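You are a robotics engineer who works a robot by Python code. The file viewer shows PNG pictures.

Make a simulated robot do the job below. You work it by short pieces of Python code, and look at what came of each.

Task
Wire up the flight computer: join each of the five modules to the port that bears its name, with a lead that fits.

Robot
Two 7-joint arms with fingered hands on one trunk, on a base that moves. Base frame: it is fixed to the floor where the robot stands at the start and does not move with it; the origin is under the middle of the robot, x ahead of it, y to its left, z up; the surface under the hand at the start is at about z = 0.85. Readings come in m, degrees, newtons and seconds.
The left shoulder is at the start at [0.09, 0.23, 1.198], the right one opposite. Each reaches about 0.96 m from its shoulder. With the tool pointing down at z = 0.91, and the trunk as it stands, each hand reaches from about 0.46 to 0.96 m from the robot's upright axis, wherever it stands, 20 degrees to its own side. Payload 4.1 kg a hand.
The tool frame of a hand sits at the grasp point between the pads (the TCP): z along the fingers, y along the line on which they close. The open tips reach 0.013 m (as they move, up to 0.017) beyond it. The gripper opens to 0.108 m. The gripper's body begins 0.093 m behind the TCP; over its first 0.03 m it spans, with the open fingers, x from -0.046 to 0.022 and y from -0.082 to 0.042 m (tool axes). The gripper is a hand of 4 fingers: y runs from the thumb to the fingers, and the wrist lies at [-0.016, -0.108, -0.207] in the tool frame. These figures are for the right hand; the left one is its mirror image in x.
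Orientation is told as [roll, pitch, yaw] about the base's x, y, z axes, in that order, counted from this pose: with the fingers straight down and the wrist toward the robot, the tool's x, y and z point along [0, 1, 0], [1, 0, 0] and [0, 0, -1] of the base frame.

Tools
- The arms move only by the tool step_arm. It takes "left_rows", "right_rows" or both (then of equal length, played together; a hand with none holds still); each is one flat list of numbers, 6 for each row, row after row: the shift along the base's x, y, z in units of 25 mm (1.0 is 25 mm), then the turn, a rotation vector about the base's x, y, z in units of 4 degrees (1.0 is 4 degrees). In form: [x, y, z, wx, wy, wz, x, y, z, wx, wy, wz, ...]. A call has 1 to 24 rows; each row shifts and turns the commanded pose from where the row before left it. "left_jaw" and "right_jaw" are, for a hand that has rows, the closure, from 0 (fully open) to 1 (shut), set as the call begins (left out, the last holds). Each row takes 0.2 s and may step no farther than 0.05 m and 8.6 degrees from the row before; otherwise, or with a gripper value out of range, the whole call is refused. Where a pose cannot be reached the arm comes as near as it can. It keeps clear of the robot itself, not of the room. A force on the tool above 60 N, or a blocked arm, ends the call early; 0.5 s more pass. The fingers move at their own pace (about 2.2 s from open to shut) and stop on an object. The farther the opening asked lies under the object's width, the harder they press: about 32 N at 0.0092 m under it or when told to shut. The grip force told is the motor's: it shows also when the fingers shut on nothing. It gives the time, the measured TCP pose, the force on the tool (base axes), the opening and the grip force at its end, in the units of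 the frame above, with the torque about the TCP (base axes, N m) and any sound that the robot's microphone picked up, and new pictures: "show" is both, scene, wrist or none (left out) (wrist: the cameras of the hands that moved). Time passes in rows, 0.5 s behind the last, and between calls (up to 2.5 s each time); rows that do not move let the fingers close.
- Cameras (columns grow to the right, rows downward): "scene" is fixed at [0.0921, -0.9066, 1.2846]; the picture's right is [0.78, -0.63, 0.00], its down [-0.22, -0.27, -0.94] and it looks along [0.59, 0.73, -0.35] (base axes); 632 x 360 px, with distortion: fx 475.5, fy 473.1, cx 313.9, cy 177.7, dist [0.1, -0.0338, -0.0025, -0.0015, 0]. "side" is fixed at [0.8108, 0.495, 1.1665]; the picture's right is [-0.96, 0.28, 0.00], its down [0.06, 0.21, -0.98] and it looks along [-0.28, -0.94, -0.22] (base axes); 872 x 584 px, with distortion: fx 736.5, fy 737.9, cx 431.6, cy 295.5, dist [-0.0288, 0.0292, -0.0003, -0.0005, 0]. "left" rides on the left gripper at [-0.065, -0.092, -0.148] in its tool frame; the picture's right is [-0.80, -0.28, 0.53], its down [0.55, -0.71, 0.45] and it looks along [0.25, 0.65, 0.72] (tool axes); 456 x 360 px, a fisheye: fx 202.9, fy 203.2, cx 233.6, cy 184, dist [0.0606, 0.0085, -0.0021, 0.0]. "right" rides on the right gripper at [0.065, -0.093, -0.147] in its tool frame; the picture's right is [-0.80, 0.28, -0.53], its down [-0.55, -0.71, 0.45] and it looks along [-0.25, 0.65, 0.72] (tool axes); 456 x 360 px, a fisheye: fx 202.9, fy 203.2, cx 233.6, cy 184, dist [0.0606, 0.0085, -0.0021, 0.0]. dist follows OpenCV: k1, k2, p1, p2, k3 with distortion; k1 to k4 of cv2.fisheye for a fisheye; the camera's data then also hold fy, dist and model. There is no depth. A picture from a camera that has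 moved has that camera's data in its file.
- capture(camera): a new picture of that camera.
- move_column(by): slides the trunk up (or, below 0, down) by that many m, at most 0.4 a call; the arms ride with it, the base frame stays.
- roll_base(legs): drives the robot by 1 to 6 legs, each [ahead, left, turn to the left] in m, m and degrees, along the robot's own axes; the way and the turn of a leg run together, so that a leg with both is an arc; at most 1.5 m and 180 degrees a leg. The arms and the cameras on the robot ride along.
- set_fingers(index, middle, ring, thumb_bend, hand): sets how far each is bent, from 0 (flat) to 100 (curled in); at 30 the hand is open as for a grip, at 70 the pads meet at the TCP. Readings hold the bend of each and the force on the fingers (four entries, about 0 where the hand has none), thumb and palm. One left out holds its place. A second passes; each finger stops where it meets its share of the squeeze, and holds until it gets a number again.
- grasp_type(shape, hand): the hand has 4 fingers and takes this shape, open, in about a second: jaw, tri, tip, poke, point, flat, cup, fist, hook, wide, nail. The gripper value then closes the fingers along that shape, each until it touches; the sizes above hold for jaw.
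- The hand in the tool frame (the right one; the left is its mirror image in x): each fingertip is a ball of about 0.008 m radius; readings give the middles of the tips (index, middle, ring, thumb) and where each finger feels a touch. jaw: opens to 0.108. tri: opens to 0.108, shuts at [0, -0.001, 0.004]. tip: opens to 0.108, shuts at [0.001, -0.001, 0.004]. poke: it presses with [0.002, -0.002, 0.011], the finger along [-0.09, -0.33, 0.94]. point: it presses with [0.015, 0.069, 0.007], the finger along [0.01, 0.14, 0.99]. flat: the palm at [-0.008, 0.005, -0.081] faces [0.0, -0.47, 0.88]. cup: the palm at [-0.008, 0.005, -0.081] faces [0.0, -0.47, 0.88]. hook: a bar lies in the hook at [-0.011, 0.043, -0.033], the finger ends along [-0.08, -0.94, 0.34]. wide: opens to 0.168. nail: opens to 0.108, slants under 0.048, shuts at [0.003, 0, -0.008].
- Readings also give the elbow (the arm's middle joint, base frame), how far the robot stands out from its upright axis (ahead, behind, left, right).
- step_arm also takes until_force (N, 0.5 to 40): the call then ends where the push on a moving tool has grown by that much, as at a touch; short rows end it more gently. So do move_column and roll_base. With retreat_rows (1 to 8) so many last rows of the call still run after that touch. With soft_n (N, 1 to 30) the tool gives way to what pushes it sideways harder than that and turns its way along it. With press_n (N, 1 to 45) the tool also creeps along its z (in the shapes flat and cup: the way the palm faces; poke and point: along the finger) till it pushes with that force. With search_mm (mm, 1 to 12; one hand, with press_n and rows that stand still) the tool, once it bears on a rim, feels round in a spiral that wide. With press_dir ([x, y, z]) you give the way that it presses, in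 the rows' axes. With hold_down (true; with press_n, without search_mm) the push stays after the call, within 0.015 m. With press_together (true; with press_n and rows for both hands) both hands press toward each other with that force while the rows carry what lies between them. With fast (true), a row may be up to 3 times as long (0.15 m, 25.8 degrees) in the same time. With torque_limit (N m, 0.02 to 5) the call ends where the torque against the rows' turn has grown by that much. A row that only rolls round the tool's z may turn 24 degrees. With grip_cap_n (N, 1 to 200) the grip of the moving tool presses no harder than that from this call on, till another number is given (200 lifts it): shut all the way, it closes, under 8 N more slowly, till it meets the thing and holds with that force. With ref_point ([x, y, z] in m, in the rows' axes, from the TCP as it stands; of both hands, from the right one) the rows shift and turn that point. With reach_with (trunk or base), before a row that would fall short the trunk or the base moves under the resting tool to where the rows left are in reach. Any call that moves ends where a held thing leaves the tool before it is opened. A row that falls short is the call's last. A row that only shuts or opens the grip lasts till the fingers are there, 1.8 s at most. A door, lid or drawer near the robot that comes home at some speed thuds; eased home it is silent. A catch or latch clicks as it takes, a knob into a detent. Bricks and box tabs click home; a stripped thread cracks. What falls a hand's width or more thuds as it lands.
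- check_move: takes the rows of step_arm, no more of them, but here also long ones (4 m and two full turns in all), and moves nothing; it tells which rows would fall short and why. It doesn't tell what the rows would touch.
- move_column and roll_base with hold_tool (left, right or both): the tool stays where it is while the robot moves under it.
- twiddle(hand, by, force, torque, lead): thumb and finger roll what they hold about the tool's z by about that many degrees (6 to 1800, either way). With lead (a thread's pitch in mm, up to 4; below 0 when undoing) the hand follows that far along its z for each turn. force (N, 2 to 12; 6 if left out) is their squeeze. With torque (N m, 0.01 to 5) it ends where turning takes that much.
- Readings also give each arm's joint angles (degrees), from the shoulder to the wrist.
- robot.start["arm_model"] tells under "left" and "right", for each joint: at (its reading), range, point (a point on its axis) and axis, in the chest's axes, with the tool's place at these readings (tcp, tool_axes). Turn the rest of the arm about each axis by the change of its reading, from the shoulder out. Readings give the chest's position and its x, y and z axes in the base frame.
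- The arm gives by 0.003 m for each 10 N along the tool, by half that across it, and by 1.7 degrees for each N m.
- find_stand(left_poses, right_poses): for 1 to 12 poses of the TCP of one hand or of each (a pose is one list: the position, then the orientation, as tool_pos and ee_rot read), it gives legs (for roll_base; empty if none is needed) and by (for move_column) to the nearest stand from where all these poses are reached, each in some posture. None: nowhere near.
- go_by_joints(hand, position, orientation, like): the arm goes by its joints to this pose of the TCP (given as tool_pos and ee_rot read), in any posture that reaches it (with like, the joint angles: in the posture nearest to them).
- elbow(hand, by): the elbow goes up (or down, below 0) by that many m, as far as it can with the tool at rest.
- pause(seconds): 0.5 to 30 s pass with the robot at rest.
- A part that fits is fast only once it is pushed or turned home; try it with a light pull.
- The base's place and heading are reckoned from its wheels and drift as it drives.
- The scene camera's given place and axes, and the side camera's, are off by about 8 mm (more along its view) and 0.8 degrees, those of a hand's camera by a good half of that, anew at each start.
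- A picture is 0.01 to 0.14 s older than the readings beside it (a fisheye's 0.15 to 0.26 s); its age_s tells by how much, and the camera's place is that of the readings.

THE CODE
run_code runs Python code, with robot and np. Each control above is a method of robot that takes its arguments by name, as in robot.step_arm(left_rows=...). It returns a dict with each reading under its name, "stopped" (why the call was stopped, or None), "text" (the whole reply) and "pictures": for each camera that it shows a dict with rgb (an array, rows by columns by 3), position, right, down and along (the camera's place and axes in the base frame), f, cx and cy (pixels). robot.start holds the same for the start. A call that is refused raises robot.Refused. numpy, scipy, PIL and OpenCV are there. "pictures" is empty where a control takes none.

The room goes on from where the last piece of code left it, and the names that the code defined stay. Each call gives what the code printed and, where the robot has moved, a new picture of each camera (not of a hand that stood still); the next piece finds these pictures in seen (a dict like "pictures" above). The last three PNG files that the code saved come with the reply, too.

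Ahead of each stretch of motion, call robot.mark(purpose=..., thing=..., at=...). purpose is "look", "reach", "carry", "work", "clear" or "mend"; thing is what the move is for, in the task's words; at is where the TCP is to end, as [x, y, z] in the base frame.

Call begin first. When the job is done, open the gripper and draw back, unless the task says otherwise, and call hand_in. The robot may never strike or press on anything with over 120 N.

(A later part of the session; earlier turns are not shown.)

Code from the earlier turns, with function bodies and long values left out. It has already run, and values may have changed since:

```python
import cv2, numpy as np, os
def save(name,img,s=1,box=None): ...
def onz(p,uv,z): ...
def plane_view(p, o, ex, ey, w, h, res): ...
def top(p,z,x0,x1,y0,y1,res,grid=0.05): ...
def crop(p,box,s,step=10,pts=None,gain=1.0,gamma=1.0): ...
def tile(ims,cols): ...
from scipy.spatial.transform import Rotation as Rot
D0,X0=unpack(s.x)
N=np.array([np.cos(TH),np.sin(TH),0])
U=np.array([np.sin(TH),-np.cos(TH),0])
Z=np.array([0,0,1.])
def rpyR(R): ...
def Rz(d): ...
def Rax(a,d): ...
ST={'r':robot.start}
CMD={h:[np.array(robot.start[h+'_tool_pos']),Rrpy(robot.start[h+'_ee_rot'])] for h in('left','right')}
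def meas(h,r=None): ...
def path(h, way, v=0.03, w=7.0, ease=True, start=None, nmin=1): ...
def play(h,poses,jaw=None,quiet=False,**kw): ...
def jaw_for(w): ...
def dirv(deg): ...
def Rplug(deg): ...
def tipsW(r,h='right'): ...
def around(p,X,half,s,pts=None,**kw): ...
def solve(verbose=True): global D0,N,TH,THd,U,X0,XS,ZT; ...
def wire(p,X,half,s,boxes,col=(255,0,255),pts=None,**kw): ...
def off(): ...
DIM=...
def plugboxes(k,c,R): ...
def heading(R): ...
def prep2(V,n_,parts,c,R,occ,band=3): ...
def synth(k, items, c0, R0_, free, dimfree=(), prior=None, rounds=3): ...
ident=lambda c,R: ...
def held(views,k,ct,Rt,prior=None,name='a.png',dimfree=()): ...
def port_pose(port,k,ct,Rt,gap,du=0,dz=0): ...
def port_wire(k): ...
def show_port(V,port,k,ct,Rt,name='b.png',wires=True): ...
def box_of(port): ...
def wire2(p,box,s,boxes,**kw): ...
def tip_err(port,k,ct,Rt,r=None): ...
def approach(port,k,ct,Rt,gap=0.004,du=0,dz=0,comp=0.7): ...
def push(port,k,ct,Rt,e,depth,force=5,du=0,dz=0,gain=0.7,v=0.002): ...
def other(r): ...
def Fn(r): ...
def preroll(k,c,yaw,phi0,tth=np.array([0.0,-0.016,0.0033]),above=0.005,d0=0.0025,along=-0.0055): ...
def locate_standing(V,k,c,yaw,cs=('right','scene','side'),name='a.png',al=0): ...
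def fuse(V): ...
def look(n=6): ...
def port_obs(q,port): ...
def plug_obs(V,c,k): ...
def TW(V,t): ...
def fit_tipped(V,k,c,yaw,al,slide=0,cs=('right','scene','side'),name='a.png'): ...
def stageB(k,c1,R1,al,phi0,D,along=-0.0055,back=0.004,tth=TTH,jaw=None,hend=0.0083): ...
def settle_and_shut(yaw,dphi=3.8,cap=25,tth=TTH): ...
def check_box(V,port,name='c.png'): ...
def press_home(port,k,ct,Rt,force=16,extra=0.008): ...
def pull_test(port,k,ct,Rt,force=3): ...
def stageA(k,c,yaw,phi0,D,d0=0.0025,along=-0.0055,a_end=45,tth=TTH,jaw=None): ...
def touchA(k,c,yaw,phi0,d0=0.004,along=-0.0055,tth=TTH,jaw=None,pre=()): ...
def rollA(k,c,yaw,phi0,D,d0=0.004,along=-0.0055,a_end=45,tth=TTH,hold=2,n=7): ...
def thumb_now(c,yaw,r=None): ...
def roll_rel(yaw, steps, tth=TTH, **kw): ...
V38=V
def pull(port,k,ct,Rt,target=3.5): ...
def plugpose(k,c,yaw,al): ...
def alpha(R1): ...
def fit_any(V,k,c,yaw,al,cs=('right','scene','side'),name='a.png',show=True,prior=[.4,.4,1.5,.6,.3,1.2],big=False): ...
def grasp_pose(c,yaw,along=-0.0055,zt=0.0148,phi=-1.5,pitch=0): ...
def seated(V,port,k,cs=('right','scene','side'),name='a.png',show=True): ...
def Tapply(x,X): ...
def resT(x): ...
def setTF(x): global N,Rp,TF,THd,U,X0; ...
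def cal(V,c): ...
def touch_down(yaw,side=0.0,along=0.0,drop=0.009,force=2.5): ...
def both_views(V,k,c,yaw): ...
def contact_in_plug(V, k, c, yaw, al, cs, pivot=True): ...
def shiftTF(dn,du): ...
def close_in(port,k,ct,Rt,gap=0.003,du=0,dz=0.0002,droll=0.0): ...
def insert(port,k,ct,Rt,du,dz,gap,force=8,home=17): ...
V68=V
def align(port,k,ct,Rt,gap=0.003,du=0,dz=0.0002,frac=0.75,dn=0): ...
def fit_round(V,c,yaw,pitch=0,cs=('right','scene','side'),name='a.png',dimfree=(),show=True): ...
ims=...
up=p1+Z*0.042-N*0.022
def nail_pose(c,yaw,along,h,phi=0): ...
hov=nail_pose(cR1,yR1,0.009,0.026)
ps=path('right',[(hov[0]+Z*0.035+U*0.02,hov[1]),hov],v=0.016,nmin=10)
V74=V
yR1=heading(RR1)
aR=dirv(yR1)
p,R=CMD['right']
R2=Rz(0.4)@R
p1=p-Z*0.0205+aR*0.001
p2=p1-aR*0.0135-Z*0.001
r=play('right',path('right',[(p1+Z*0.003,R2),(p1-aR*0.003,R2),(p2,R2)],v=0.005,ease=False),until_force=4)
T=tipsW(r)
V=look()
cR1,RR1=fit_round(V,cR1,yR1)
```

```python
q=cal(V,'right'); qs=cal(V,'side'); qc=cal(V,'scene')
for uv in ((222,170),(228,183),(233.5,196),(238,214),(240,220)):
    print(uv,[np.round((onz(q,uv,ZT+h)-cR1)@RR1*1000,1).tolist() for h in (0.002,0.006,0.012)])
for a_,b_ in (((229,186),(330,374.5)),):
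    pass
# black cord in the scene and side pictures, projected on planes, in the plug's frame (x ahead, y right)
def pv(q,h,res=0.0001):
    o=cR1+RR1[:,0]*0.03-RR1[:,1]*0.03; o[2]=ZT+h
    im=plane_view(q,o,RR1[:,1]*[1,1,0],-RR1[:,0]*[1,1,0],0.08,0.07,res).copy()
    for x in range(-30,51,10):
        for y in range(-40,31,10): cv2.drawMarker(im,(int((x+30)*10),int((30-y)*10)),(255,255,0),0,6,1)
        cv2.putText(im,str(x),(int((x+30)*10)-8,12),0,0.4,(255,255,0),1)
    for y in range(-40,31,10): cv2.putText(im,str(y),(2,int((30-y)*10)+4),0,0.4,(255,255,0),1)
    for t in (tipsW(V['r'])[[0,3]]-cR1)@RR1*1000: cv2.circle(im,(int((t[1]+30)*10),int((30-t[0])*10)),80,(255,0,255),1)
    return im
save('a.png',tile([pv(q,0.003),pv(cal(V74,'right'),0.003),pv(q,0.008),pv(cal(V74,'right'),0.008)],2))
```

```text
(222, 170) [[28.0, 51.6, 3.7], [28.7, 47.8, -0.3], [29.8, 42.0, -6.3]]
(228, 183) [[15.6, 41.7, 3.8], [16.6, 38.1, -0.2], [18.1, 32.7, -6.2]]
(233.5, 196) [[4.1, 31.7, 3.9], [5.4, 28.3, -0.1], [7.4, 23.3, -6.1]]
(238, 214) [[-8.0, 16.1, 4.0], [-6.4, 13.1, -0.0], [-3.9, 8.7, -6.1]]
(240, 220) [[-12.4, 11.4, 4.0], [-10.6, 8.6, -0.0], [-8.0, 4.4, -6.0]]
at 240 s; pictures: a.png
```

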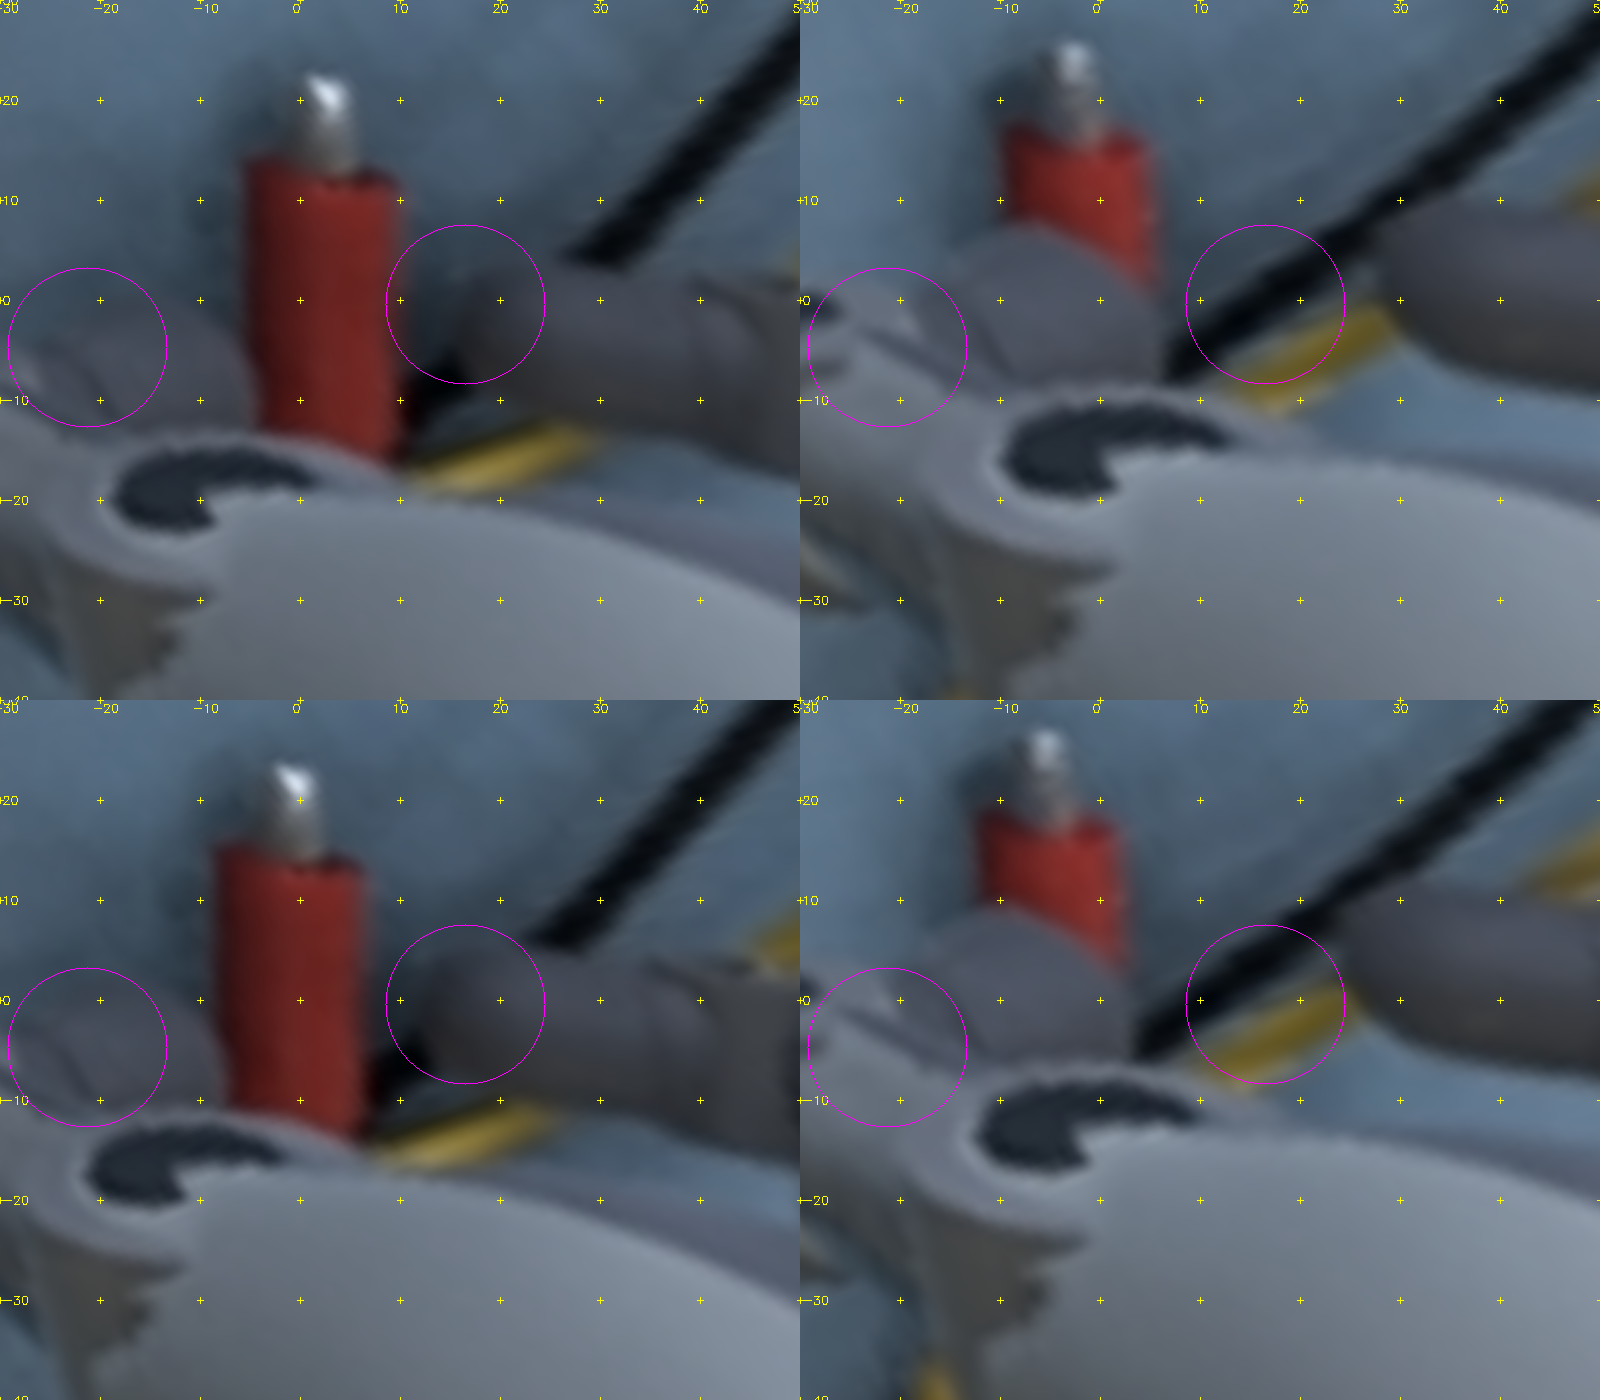

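```python
import inspect
V76=look()
r=V76['r']
print({k:r[k] for k in r if k.startswith('right') and k not in('right_joints',)})
q=cal(V76,'right')
im1=top(q,ZT+0.003,0.60,0.72,-0.37,-0.25,0.00015,grid=0.02)
save('a.png',im1)
ims=[]
for n_ in('right','scene','side'):
    q=cal(V76,n_); pxmm=q['f']/np.linalg.norm(q['position']-cR1)/1000; h_=int(round(55*pxmm)); s_=600/(2*h_)
    ims.append(wire(q,cR1,h_,s_,[],gamma=0.75))
save('b.png',tile(ims,3))
```

```text
{'right_tool_pos': array([ 0.6626, -0.3068,  0.856 ]), 'right_ee_rot': array([   0.1824,    0.1579, -114.3324]), 'right_contact_force': [0.3, -0.1, 0.4], 'right_wrist_torque': [0.0, 0.02, 0.04], 'right_width': 0.0231, 'right_finger_force': 0.0, 'right_shape': 'nail', 'right_bend': [70.0, 93.0, 95.0, 30.0], 'right_finger forces': [0.0, 0.1, 0.0, 0.1, 0.0, 0.0], 'right_fingertips': [[0.0019, 0.0188, -0.0072], [-0.009, -0.0036, -0.0497], [-0.0271, -0.008, -0.059], [-0.0005, -0.0191, -0.0088]], 'right_joint angles': [34.8, 82.0, -65.0, 93.8, -105.7, 94.4, -11.9], 'right_elbow': [0.54, -0.4371, 1.2521], "right joints allow a turn about the tool's z of": [350.0, -150.0]}
at 240 s; pictures: a.png, b.png
```

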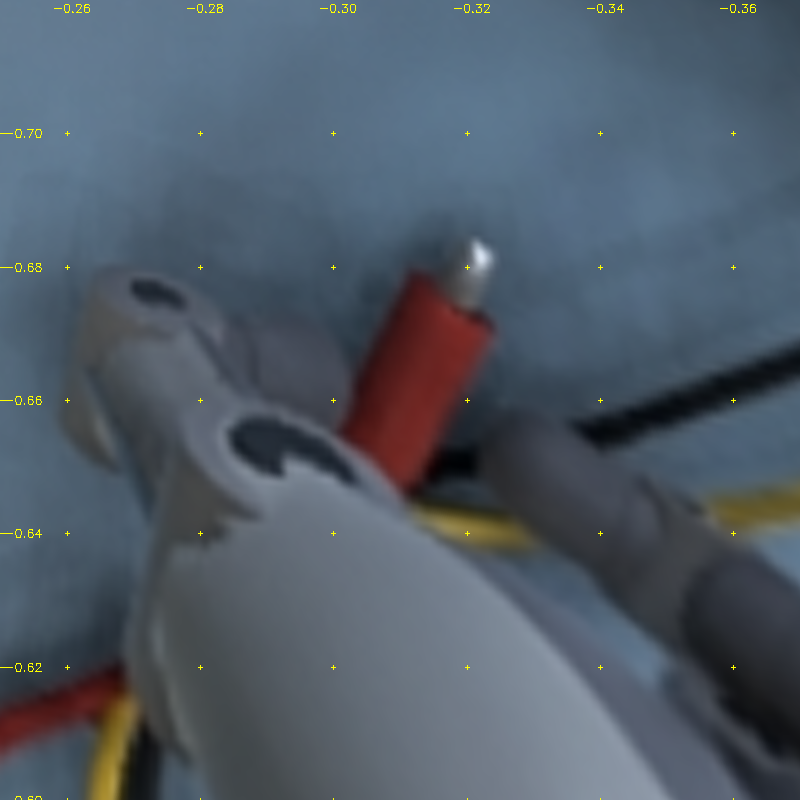

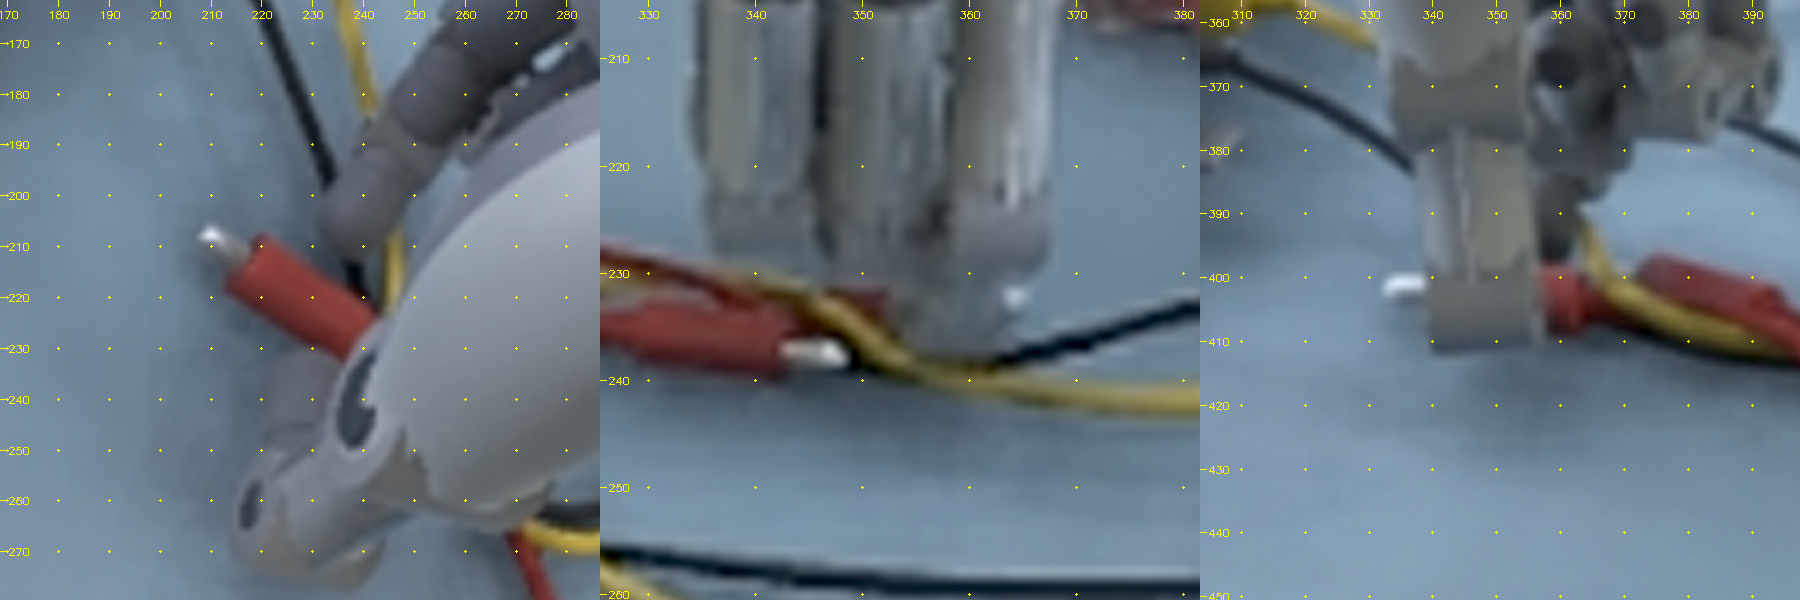

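```python
p,R=CMD['right']; print(p,off())
a=dirv(-27); left=np.cross(Z,a)
robot.mark(purpose='reach',thing='red power lead plug',at=[round(float(x),4) for x in (p-Z*0.004)])
r=play('right',[(p-Z*0.001,R),(p-Z*0.002,R),(p-Z*0.003,R),(p-Z*0.003,R)],jaw=jaw_for(0.0185),grip_cap_n=5,press_n=3,press_dir=[0,0,-1])
print(r['right_fingertips'],r['right_finger forces'],other(r))
V77=look()
c_,R_=fit_round(V77,cR1,-27)
```

```text
[ 0.6625 -0.3072  0.8551] [0.0001 0.0004 0.0008]
t 241.6 stopped None | pos [0.6613, -0.3069, 0.8521] nu [ 0.729  -0.004   0.8521] rot [0.3, 0.0, -114.3] | err mm [0. 0. 0.]
   F [-0.9, -0.4, 4.1] T [-0.06, 0.03, 0.06] w 0.0195 grip 0.1 ff [0.0, 0.1, 0.0, 0.0, 0.1, 0.1] tips [[0.0013, 0.0169, -0.0066], [-0.009, -0.0036, -0.0497], [-0.0268, -0.0075, -0.0605], [0.0013, -0.0178, -0.0091]] q [34.7, 81.6, -65.1, 93.3, -105.9, 94.2, -12.1]
   extra {"right joints allow a turn about the tool's z of": [350.0, -150.0]}
[[0.0013, 0.0169, -0.0066], [-0.009, -0.0036, -0.0497], [-0.0268, -0.0075, -0.0605], [0.0013, -0.0178, -0.0091]] [0.0, 0.1, 0.0, 0.0, 0.1, 0.1] []
centre [ 0.6643 -0.311   0.856 ] h 5.3 yaw -29.2 pitch(up) -1.2 rms 0.86  tips [[-0.7, 14.7, -1.9], [-3.7, -19.9, -4.3]]
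at 242 s; pictures: scene, right, side, a.png
```

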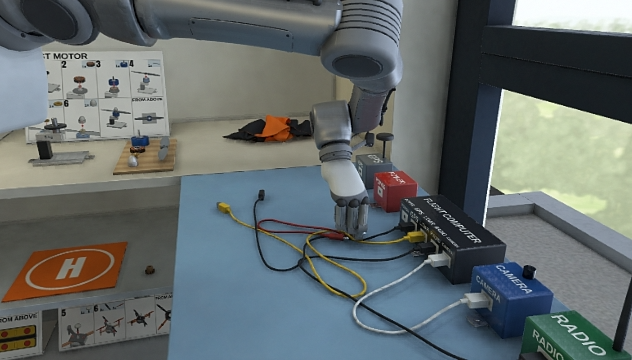

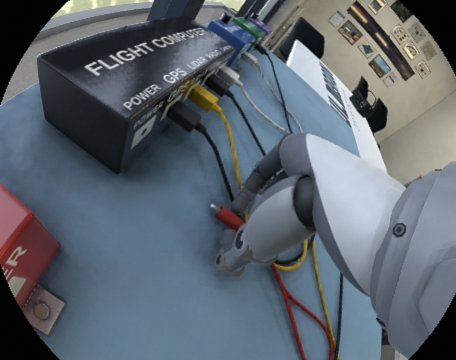

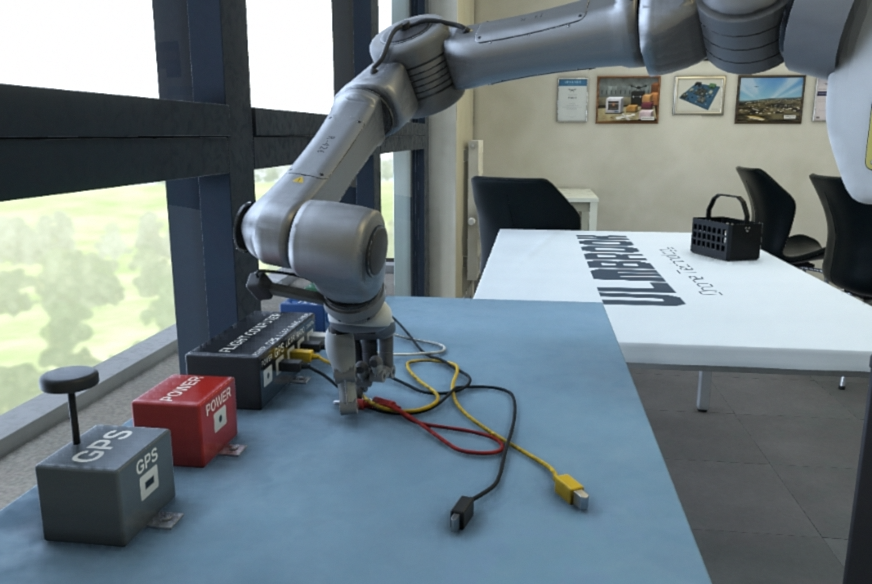

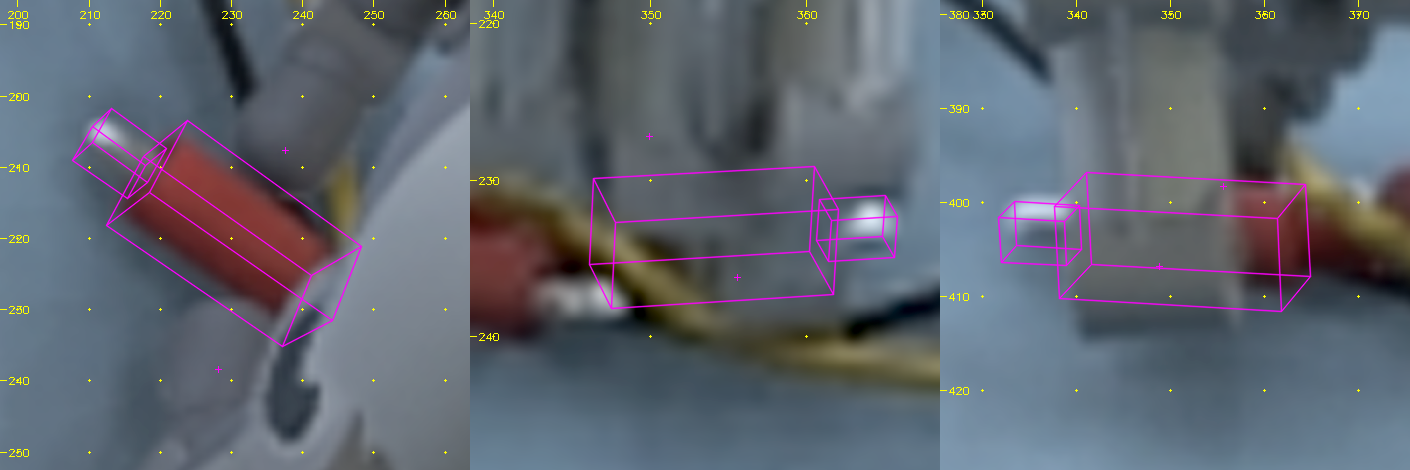

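```python
p,R=CMD['right']
r=play('right',[(p,R)]*3,jaw=1.0,grip_cap_n=5,press_n=3,press_dir=[0,0,-1])
print(r['right_fingertips'],r['right_finger forces'],other(r))
V78=look()
c_,R_=fit_round(V78,c_,heading(R_))
q=cal(V78,'right')
save('b.png',top(q,ZT+0.003,0.60,0.72,-0.37,-0.25,0.00015,grid=0.02))
```

```text
t 243.3 stopped None | pos [0.6612, -0.3067, 0.8523] nu [ 0.7289 -0.0041  0.8523] rot [0.3, 0.1, -114.3] | err mm [0. 0. 0.]
   F [1.5, -0.9, 2.0] T [0.0, 0.01, -0.02] w 0.0073 grip 4.5 ff [4.9, 0.1, 0.0, 0.1, 4.7, 0.1] tips [[0.0037, 0.0121, -0.0069], [-0.0088, -0.0043, -0.0584], [-0.0265, -0.0071, -0.0673], [0.0019, -0.0122, -0.0086]] q [34.6, 81.7, -65.1, 93.5, -105.9, 94.1, -12.0]
   extra {'left_mean force': [0.21, 0.11, 0.08], 'right_mean force': [0.62, -1.68, 2.68], 'right_touch': [[0.0031, 0.0064, -0.0058], None, None, [0.0007, -0.0058, -0.0046]], "right joints allow a turn about the tool's z of": [350.0, -150.0]}
[[0.0037, 0.0121, -0.0069], [-0.0088, -0.0043, -0.0584], [-0.0265, -0.0071, -0.0673], [0.0019, -0.0122, -0.0086]] [4.9, 0.1, 0.0, 0.1, 4.7, 0.1] []
centre [ 0.6644 -0.3107  0.8561] h 5.5 yaw -28.7 pitch(up) -0.2 rms 0.97  tips [[1.1, 9.9, -2.3], [-2.6, -14.1, -4.1]]
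at 243 s; pictures: scene, right, side, a.png, b.png
```

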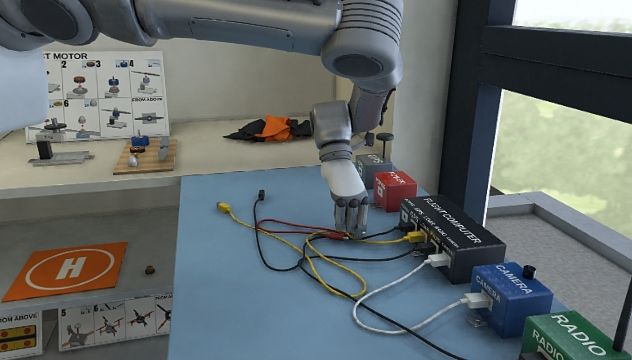

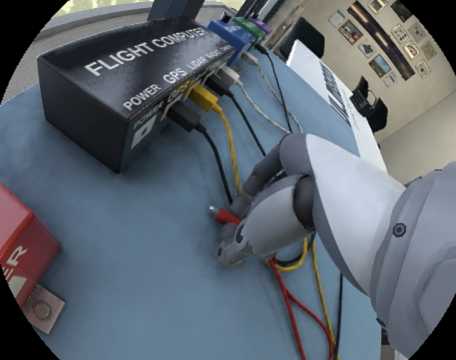

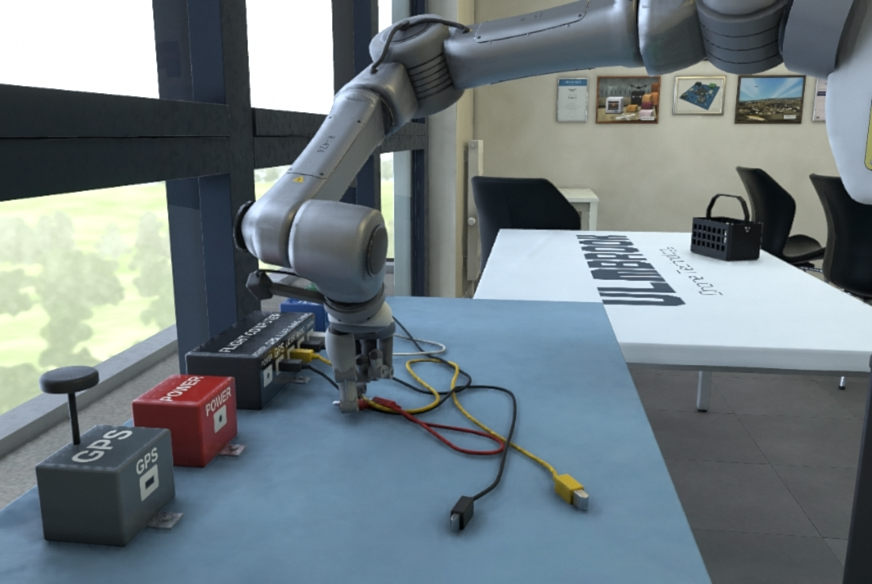

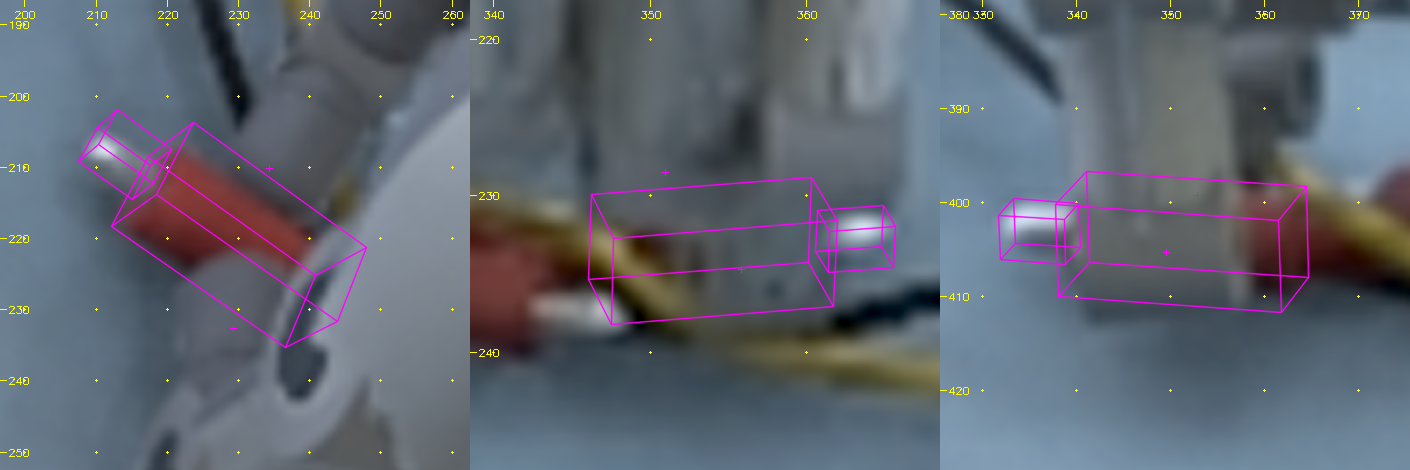

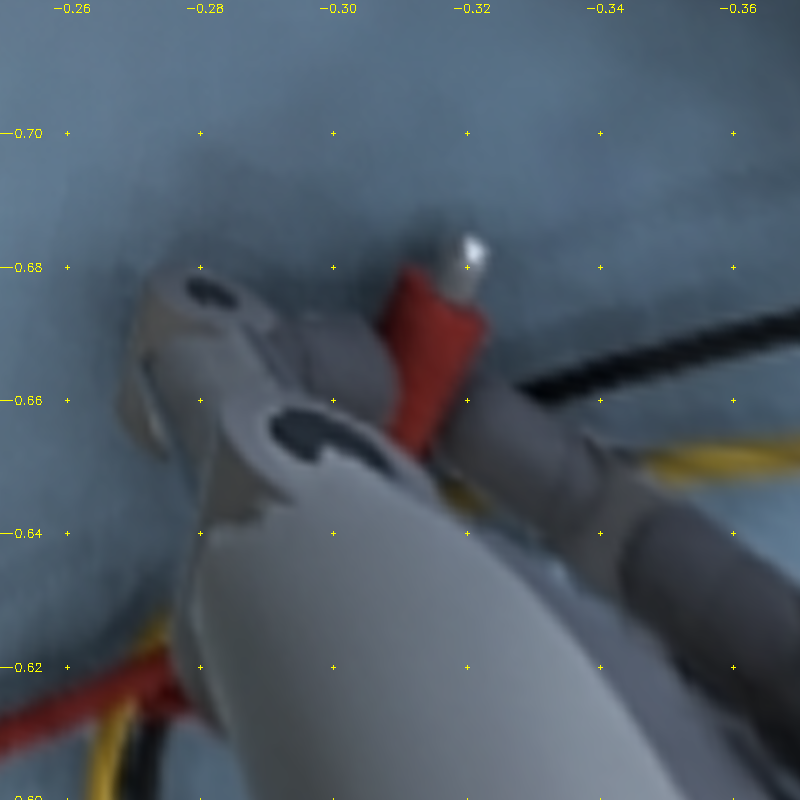

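```python
p,R=CMD['right']
robot.mark(purpose='carry',thing='red power lead plug',at=[round(float(x),4) for x in (p+Z*0.03)])
r=play('right',[(p+Z*0.001,R),(p+Z*0.003,R),(p+Z*0.008,R),(p+Z*0.016,R),(p+Z*0.024,R),(p+Z*0.030,R)],jaw=1.0,grip_cap_n=22)
print(r['right_fingertips'],r['right_finger forces'],other(r))
V79=look()
p,R=meas('right',V79['r'])
ct0=np.array([0.005,0.0,-0.005]); Rt0=np.eye(3)
p0,R0=meas('right',V78['r']); print(R0.T@(c_-p0), np.round(Rot.from_matrix(R0.T@R_).as_euler('xyz',degrees=True),1))
ct,Rt=held([(V79,('right','scene','side'))],'R',ct0,Rt0,prior=[.3,.3,.3,5,.3,.3])
ims=[]
for n_ in('right','scene','side'):
    q=cal(V79,n_); pxmm=q['f']/np.linalg.norm(q['position']-p)/1000; h_=int(round(65*pxmm)); s_=600/(2*h_)
    ims.append(wire(q,p-Z*0.005,h_,s_,[],gamma=0.75))
save('b.png',tile(ims,3))
```

```text
t 245.0 stopped None | pos [0.6634, -0.306, 0.8815] nu [ 0.7305 -0.0057  0.8815] rot [0.2, 0.2, -114.3] | err mm [ 2.2  0.7 -0.8]
   F [0.4, 0.8, -0.4] T [-0.01, 0.0, 0.0] w 0.006 grip 22.1 ff [18.1, 0.0, 0.0, 0.1, 18.5, 0.0] tips [[0.0027, 0.0101, -0.0082], [-0.0096, -0.002, -0.0624], [-0.0264, -0.0054, -0.0699], [0.0019, -0.0115, -0.0091]] q [35.9, 84.5, -64.0, 96.2, -104.0, 96.2, -12.0]
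   extra {'right_touch': [[0.0011, 0.0071, -0.0051], None, None, [-0.0015, -0.0065, -0.0042]], "right joints allow a turn about the tool's z of": [340.0, -150.0]}
[[0.0027, 0.0101, -0.0082], [-0.0096, -0.002, -0.0624], [-0.0264, -0.0054, -0.0699], [0.0019, -0.0115, -0.0091]] [18.1, 0.0, 0.0, 0.1, 18.5, 0.0] []
[ 0.0033  0.0021 -0.0046] [-0.2 -0.4  4.4]
in tool: centre [ 6.6  0.  -3.9] rot xyz [-0.3 -6.8 -3. ] tip [29.2 -1.2 -1.3] sd [0.29 0.15 0.28 0.51 0.23 0.18] rms 1.00
at 245 s; pictures: scene, right, side, a.png, b.png
```

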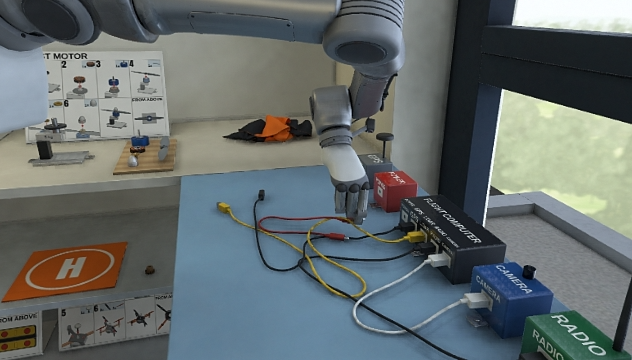

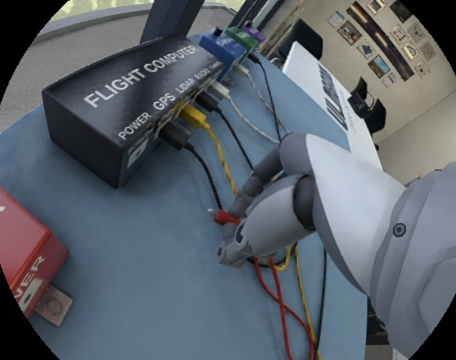

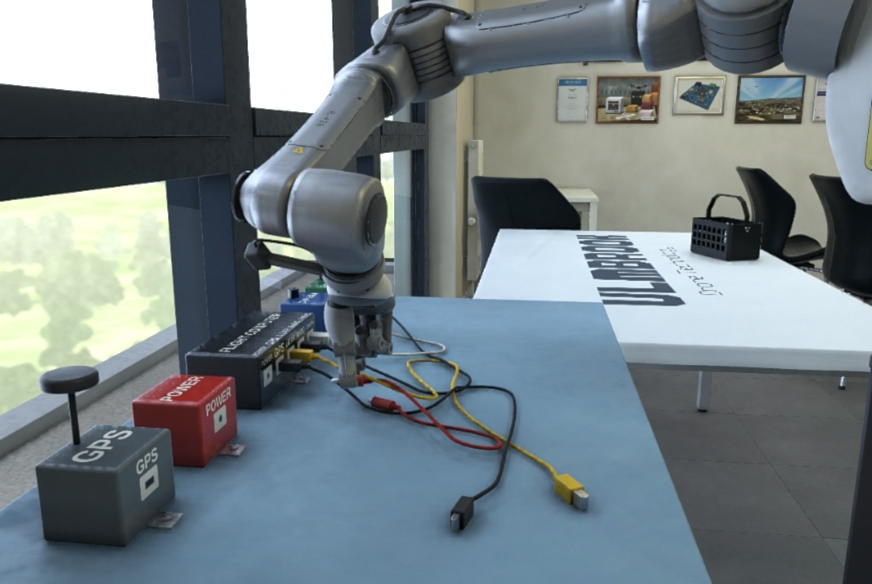

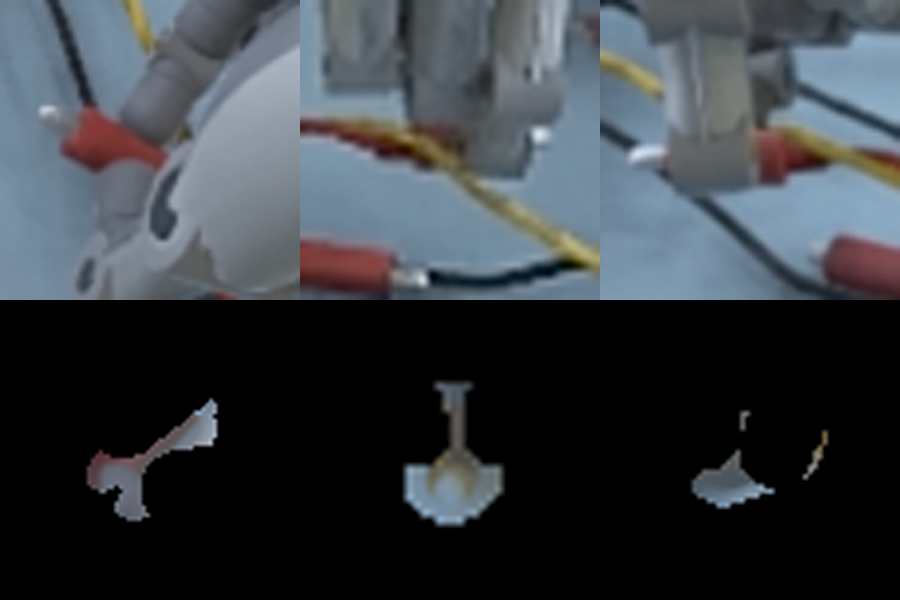

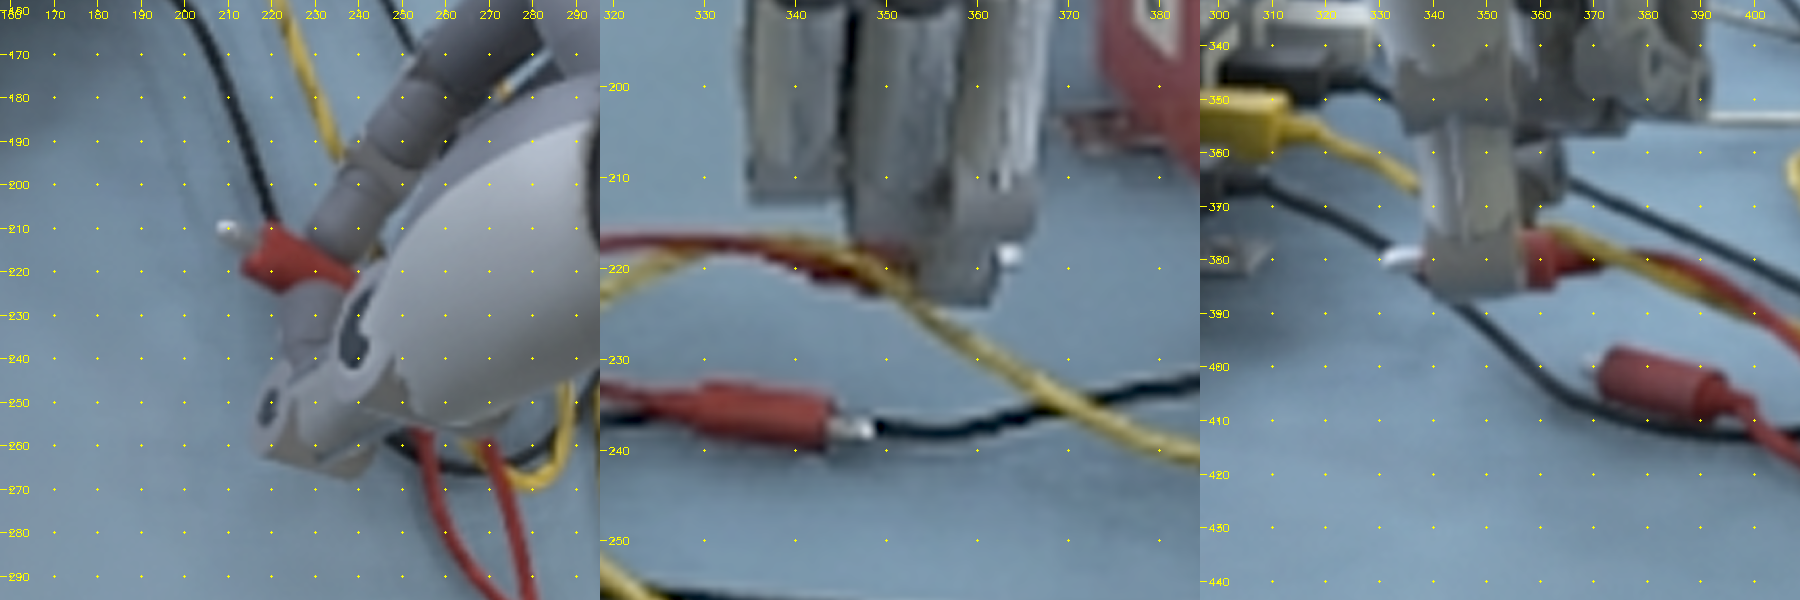

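```python
p,R=meas('right',V79['r'])
ims=[]
for n_ in('right','scene','side'):
    q=cal(V79,n_); pxmm=q['f']/np.linalg.norm(q['position']-p)/1000; h_=int(round(35*pxmm)); s_=600/(2*h_)
    ims.append(wire(q,p+R@ct,h_,s_,[],gamma=0.75))
for n_ in('right','scene','side'):
    q=cal(V79,n_); pxmm=q['f']/np.linalg.norm(q['position']-p)/1000; h_=int(round(35*pxmm)); s_=600/(2*h_)
    ims.append(wire(q,p+R@ct,h_,s_,plugboxes('R',p+R@ct,R@Rt),gamma=0.75,step=0))
save('b.png',tile(ims,3))
print(X0['mPOW'],X0['fPOW'],N,U)
```

```text
[ 0.8116 -0.2358  0.885 ] [ 0.754 -0.358  0.885] [ 0.9048 -0.4259  0.    ] [-0.4259 -0.9048  0.    ]
at 245 s; pictures: b.png
```

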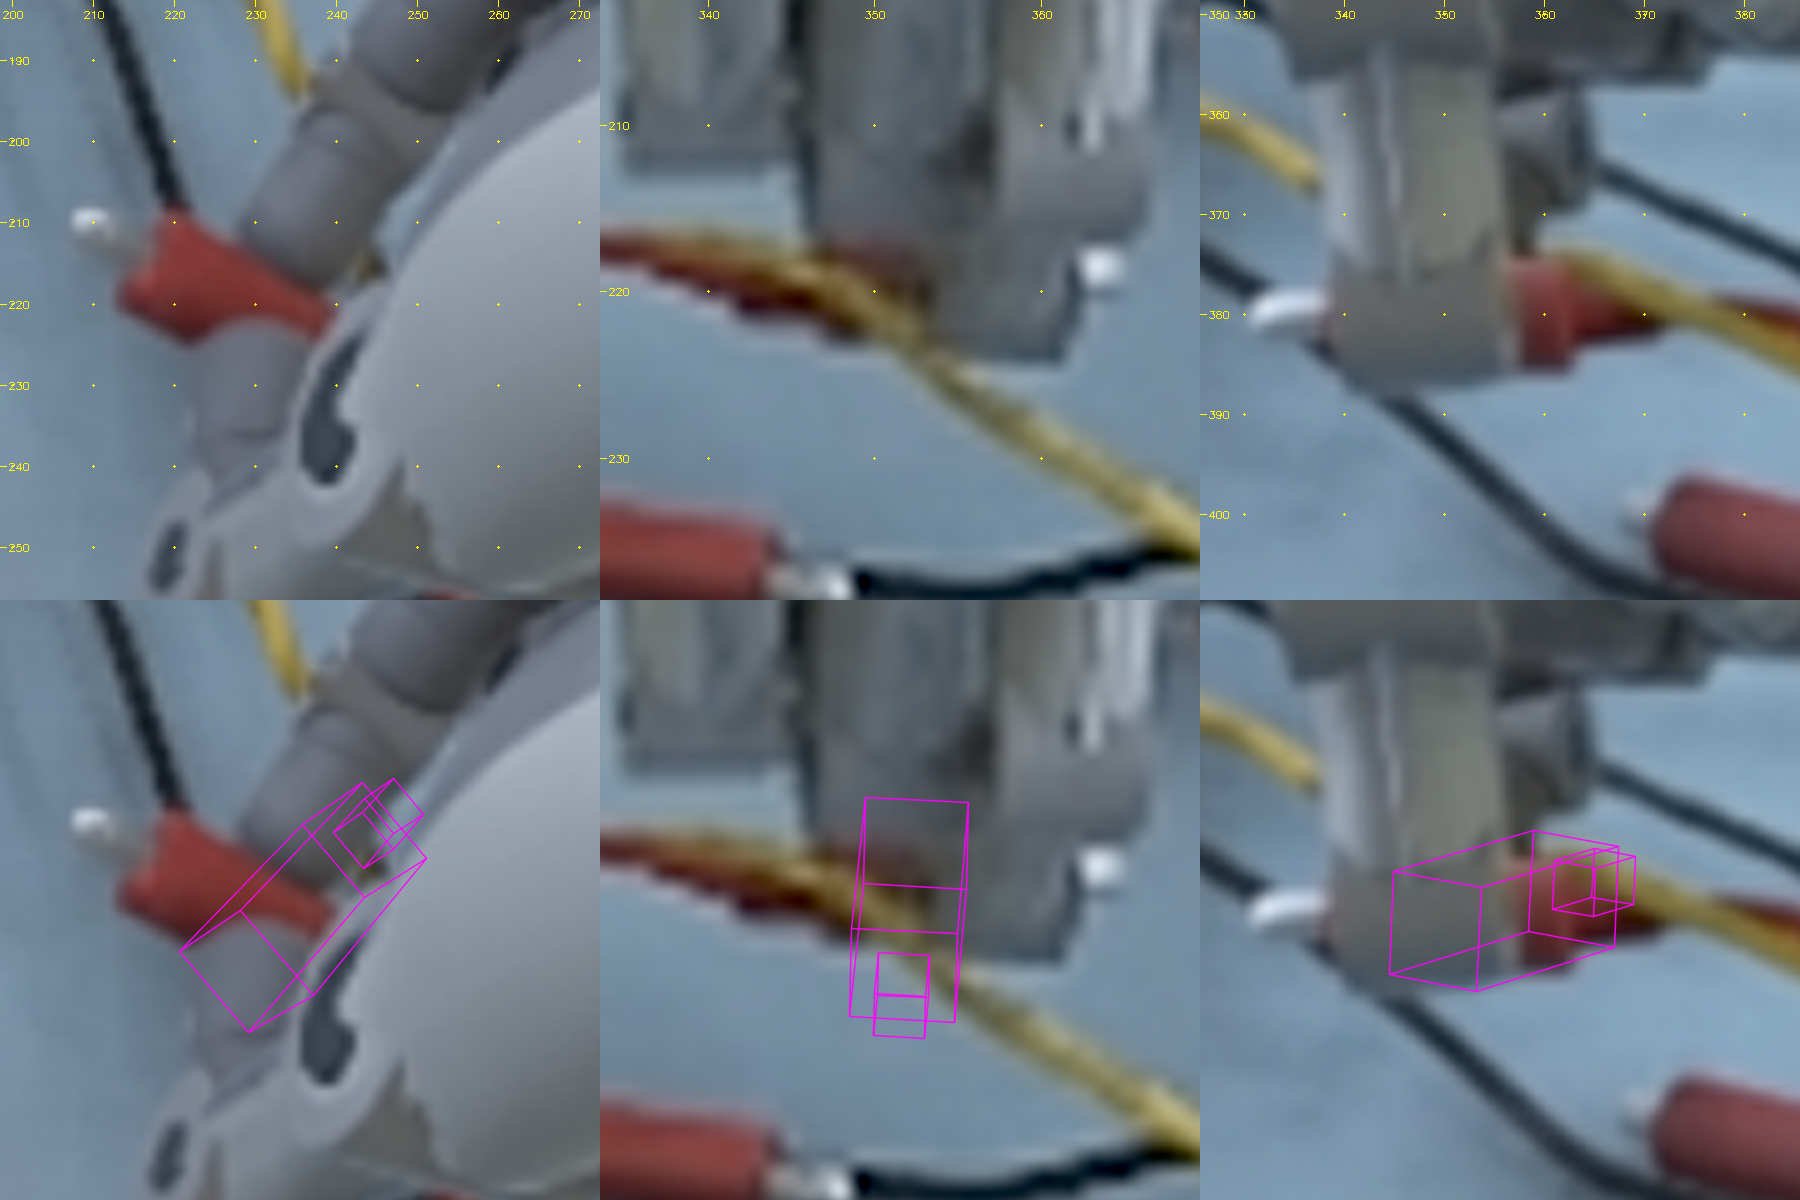

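```python
import types, builtins
used=set()
def names(co):
    s=set(co.co_names)
    for c in co.co_consts:
        if isinstance(c,types.CodeType): s|=names(c)
    return s
G=globals()
for k_,v_ in list(G.items()):
    if isinstance(v_,types.FunctionType) and v_.__globals__ is G:
        for n_ in names(v_.__code__):
            if n_ in G and not isinstance(G[n_],(types.FunctionType,types.ModuleType,type)): used.add(n_)
print(sorted(used))
```

```text
['AMx', 'BOX', 'C0', 'CMD', 'D0', 'DIM', 'DIR', 'EDG', 'EXTRA', 'KN', 'M0', 'N', 'N_old', 'O0', 'OBS', 'PL', 'PN', 'PSF', 'R0', 'RM0', 'RR1', 'Rp', 'SLOT', 'SS', 'ST', 'T', 'TF', 'TG', 'TH', 'THd', 'THd_old', 'U', 'U_old', 'V', 'VIEWS', 'X0', 'X0_old', 'XS', 'YAW0', 'Z', 'ZT', 'ZT_OBS', 'cP', 'cQ', 'cR1', 'c_', 'cams', 'ex', 'ey', 'hh', 'items', 'o', 'q', 'r_', 'rng', 'robot', 'seeds', 'tth', 'x', 'yawP']
at 245 s; pictures: none, as the robot has not moved
```

```python
R0=np.array([[0,1,0],[1,0,0],[0,0,-1]],float).T
print(rpyR(CMD['right'][1]))
for k_,v_ in list(G.items()):
    if isinstance(v_,types.FunctionType) and v_.__globals__ is G:
        s=names(v_.__code__)&{'q','c_','o','x','r_','T','V'}
        if s: print(k_,s)
V79=look()
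ct,Rt=held([(V79,('right','scene','side'))],'R',ct0,Rt0,prior=[.3,.3,.3,5,.3,.3])
def show_held(V,k,ct,Rt,name='b.png',half=35):
    p,R=meas('right',V['r']); ims=[]
    for wires in (0,1):
        for n_ in('right','scene','side'):
            qq=cal(V,n_); pxmm=qq['f']/np.linalg.norm(qq['position']-p)/1000; h_=int(round(half*pxmm)); s_=500/(2*h_)
            ims.append(wire(qq,p+R@ct,h_,s_,plugboxes(k,p+R@ct,R@Rt),gamma=0.75,step=0) if wires else wire(qq,p+R@ct,h_,s_,[],gamma=0.75))
    save(name,tile(ims,3))
show_held(V79,'R',ct,Rt)
```

```text
[   0.3    0.1 -114.3]
proj {'T'}
ray {'c_'}
rpyR {'T'}
ik {'r_', 'T'}
tochest {'T'}
rows_from {'T'}
path {'T'}
bik {'c_'}
tipsW {'T'}
solve {'x', 'r_', 'T'}
toolcam {'T'}
boxpts {'T'}
tipped {'T'}
box_edges {'T'}
edge_score {'c_'}
fit_plug {'x'}
TP {'o'}
tippedL {'T'}
fit_held {'T'}
lathe {'c_'}
render {'T'}
prep2 {'c_'}
resid {'c_', 'r_', 'T'}
synth {'T'}
port_pose {'T'}
port_wire {'T'}
show_port {'T'}
box_of {'T'}
locate_standing {'T'}
fuse {'T'}
stageA {'T'}
stageB {'T'}
touchA {'T'}
rollA {'T'}
thumb_now {'T'}
plugpose {'T'}
seated {'T'}
Tapply {'T'}
resT {'r_', 'q'}
setTF {'T'}
align {'T'}
fit_round {'T'}
pv {'V'}
in tool: centre [ 3.6  0.  -4.3] rot xyz [-0.  -2.7 -0.4] tip [26.3 -0.1 -3.2] sd [0.1  0.15 0.11 0.45 0.12 0.19] rms 0.89
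at 245 s; pictures: a.png, b.png
```

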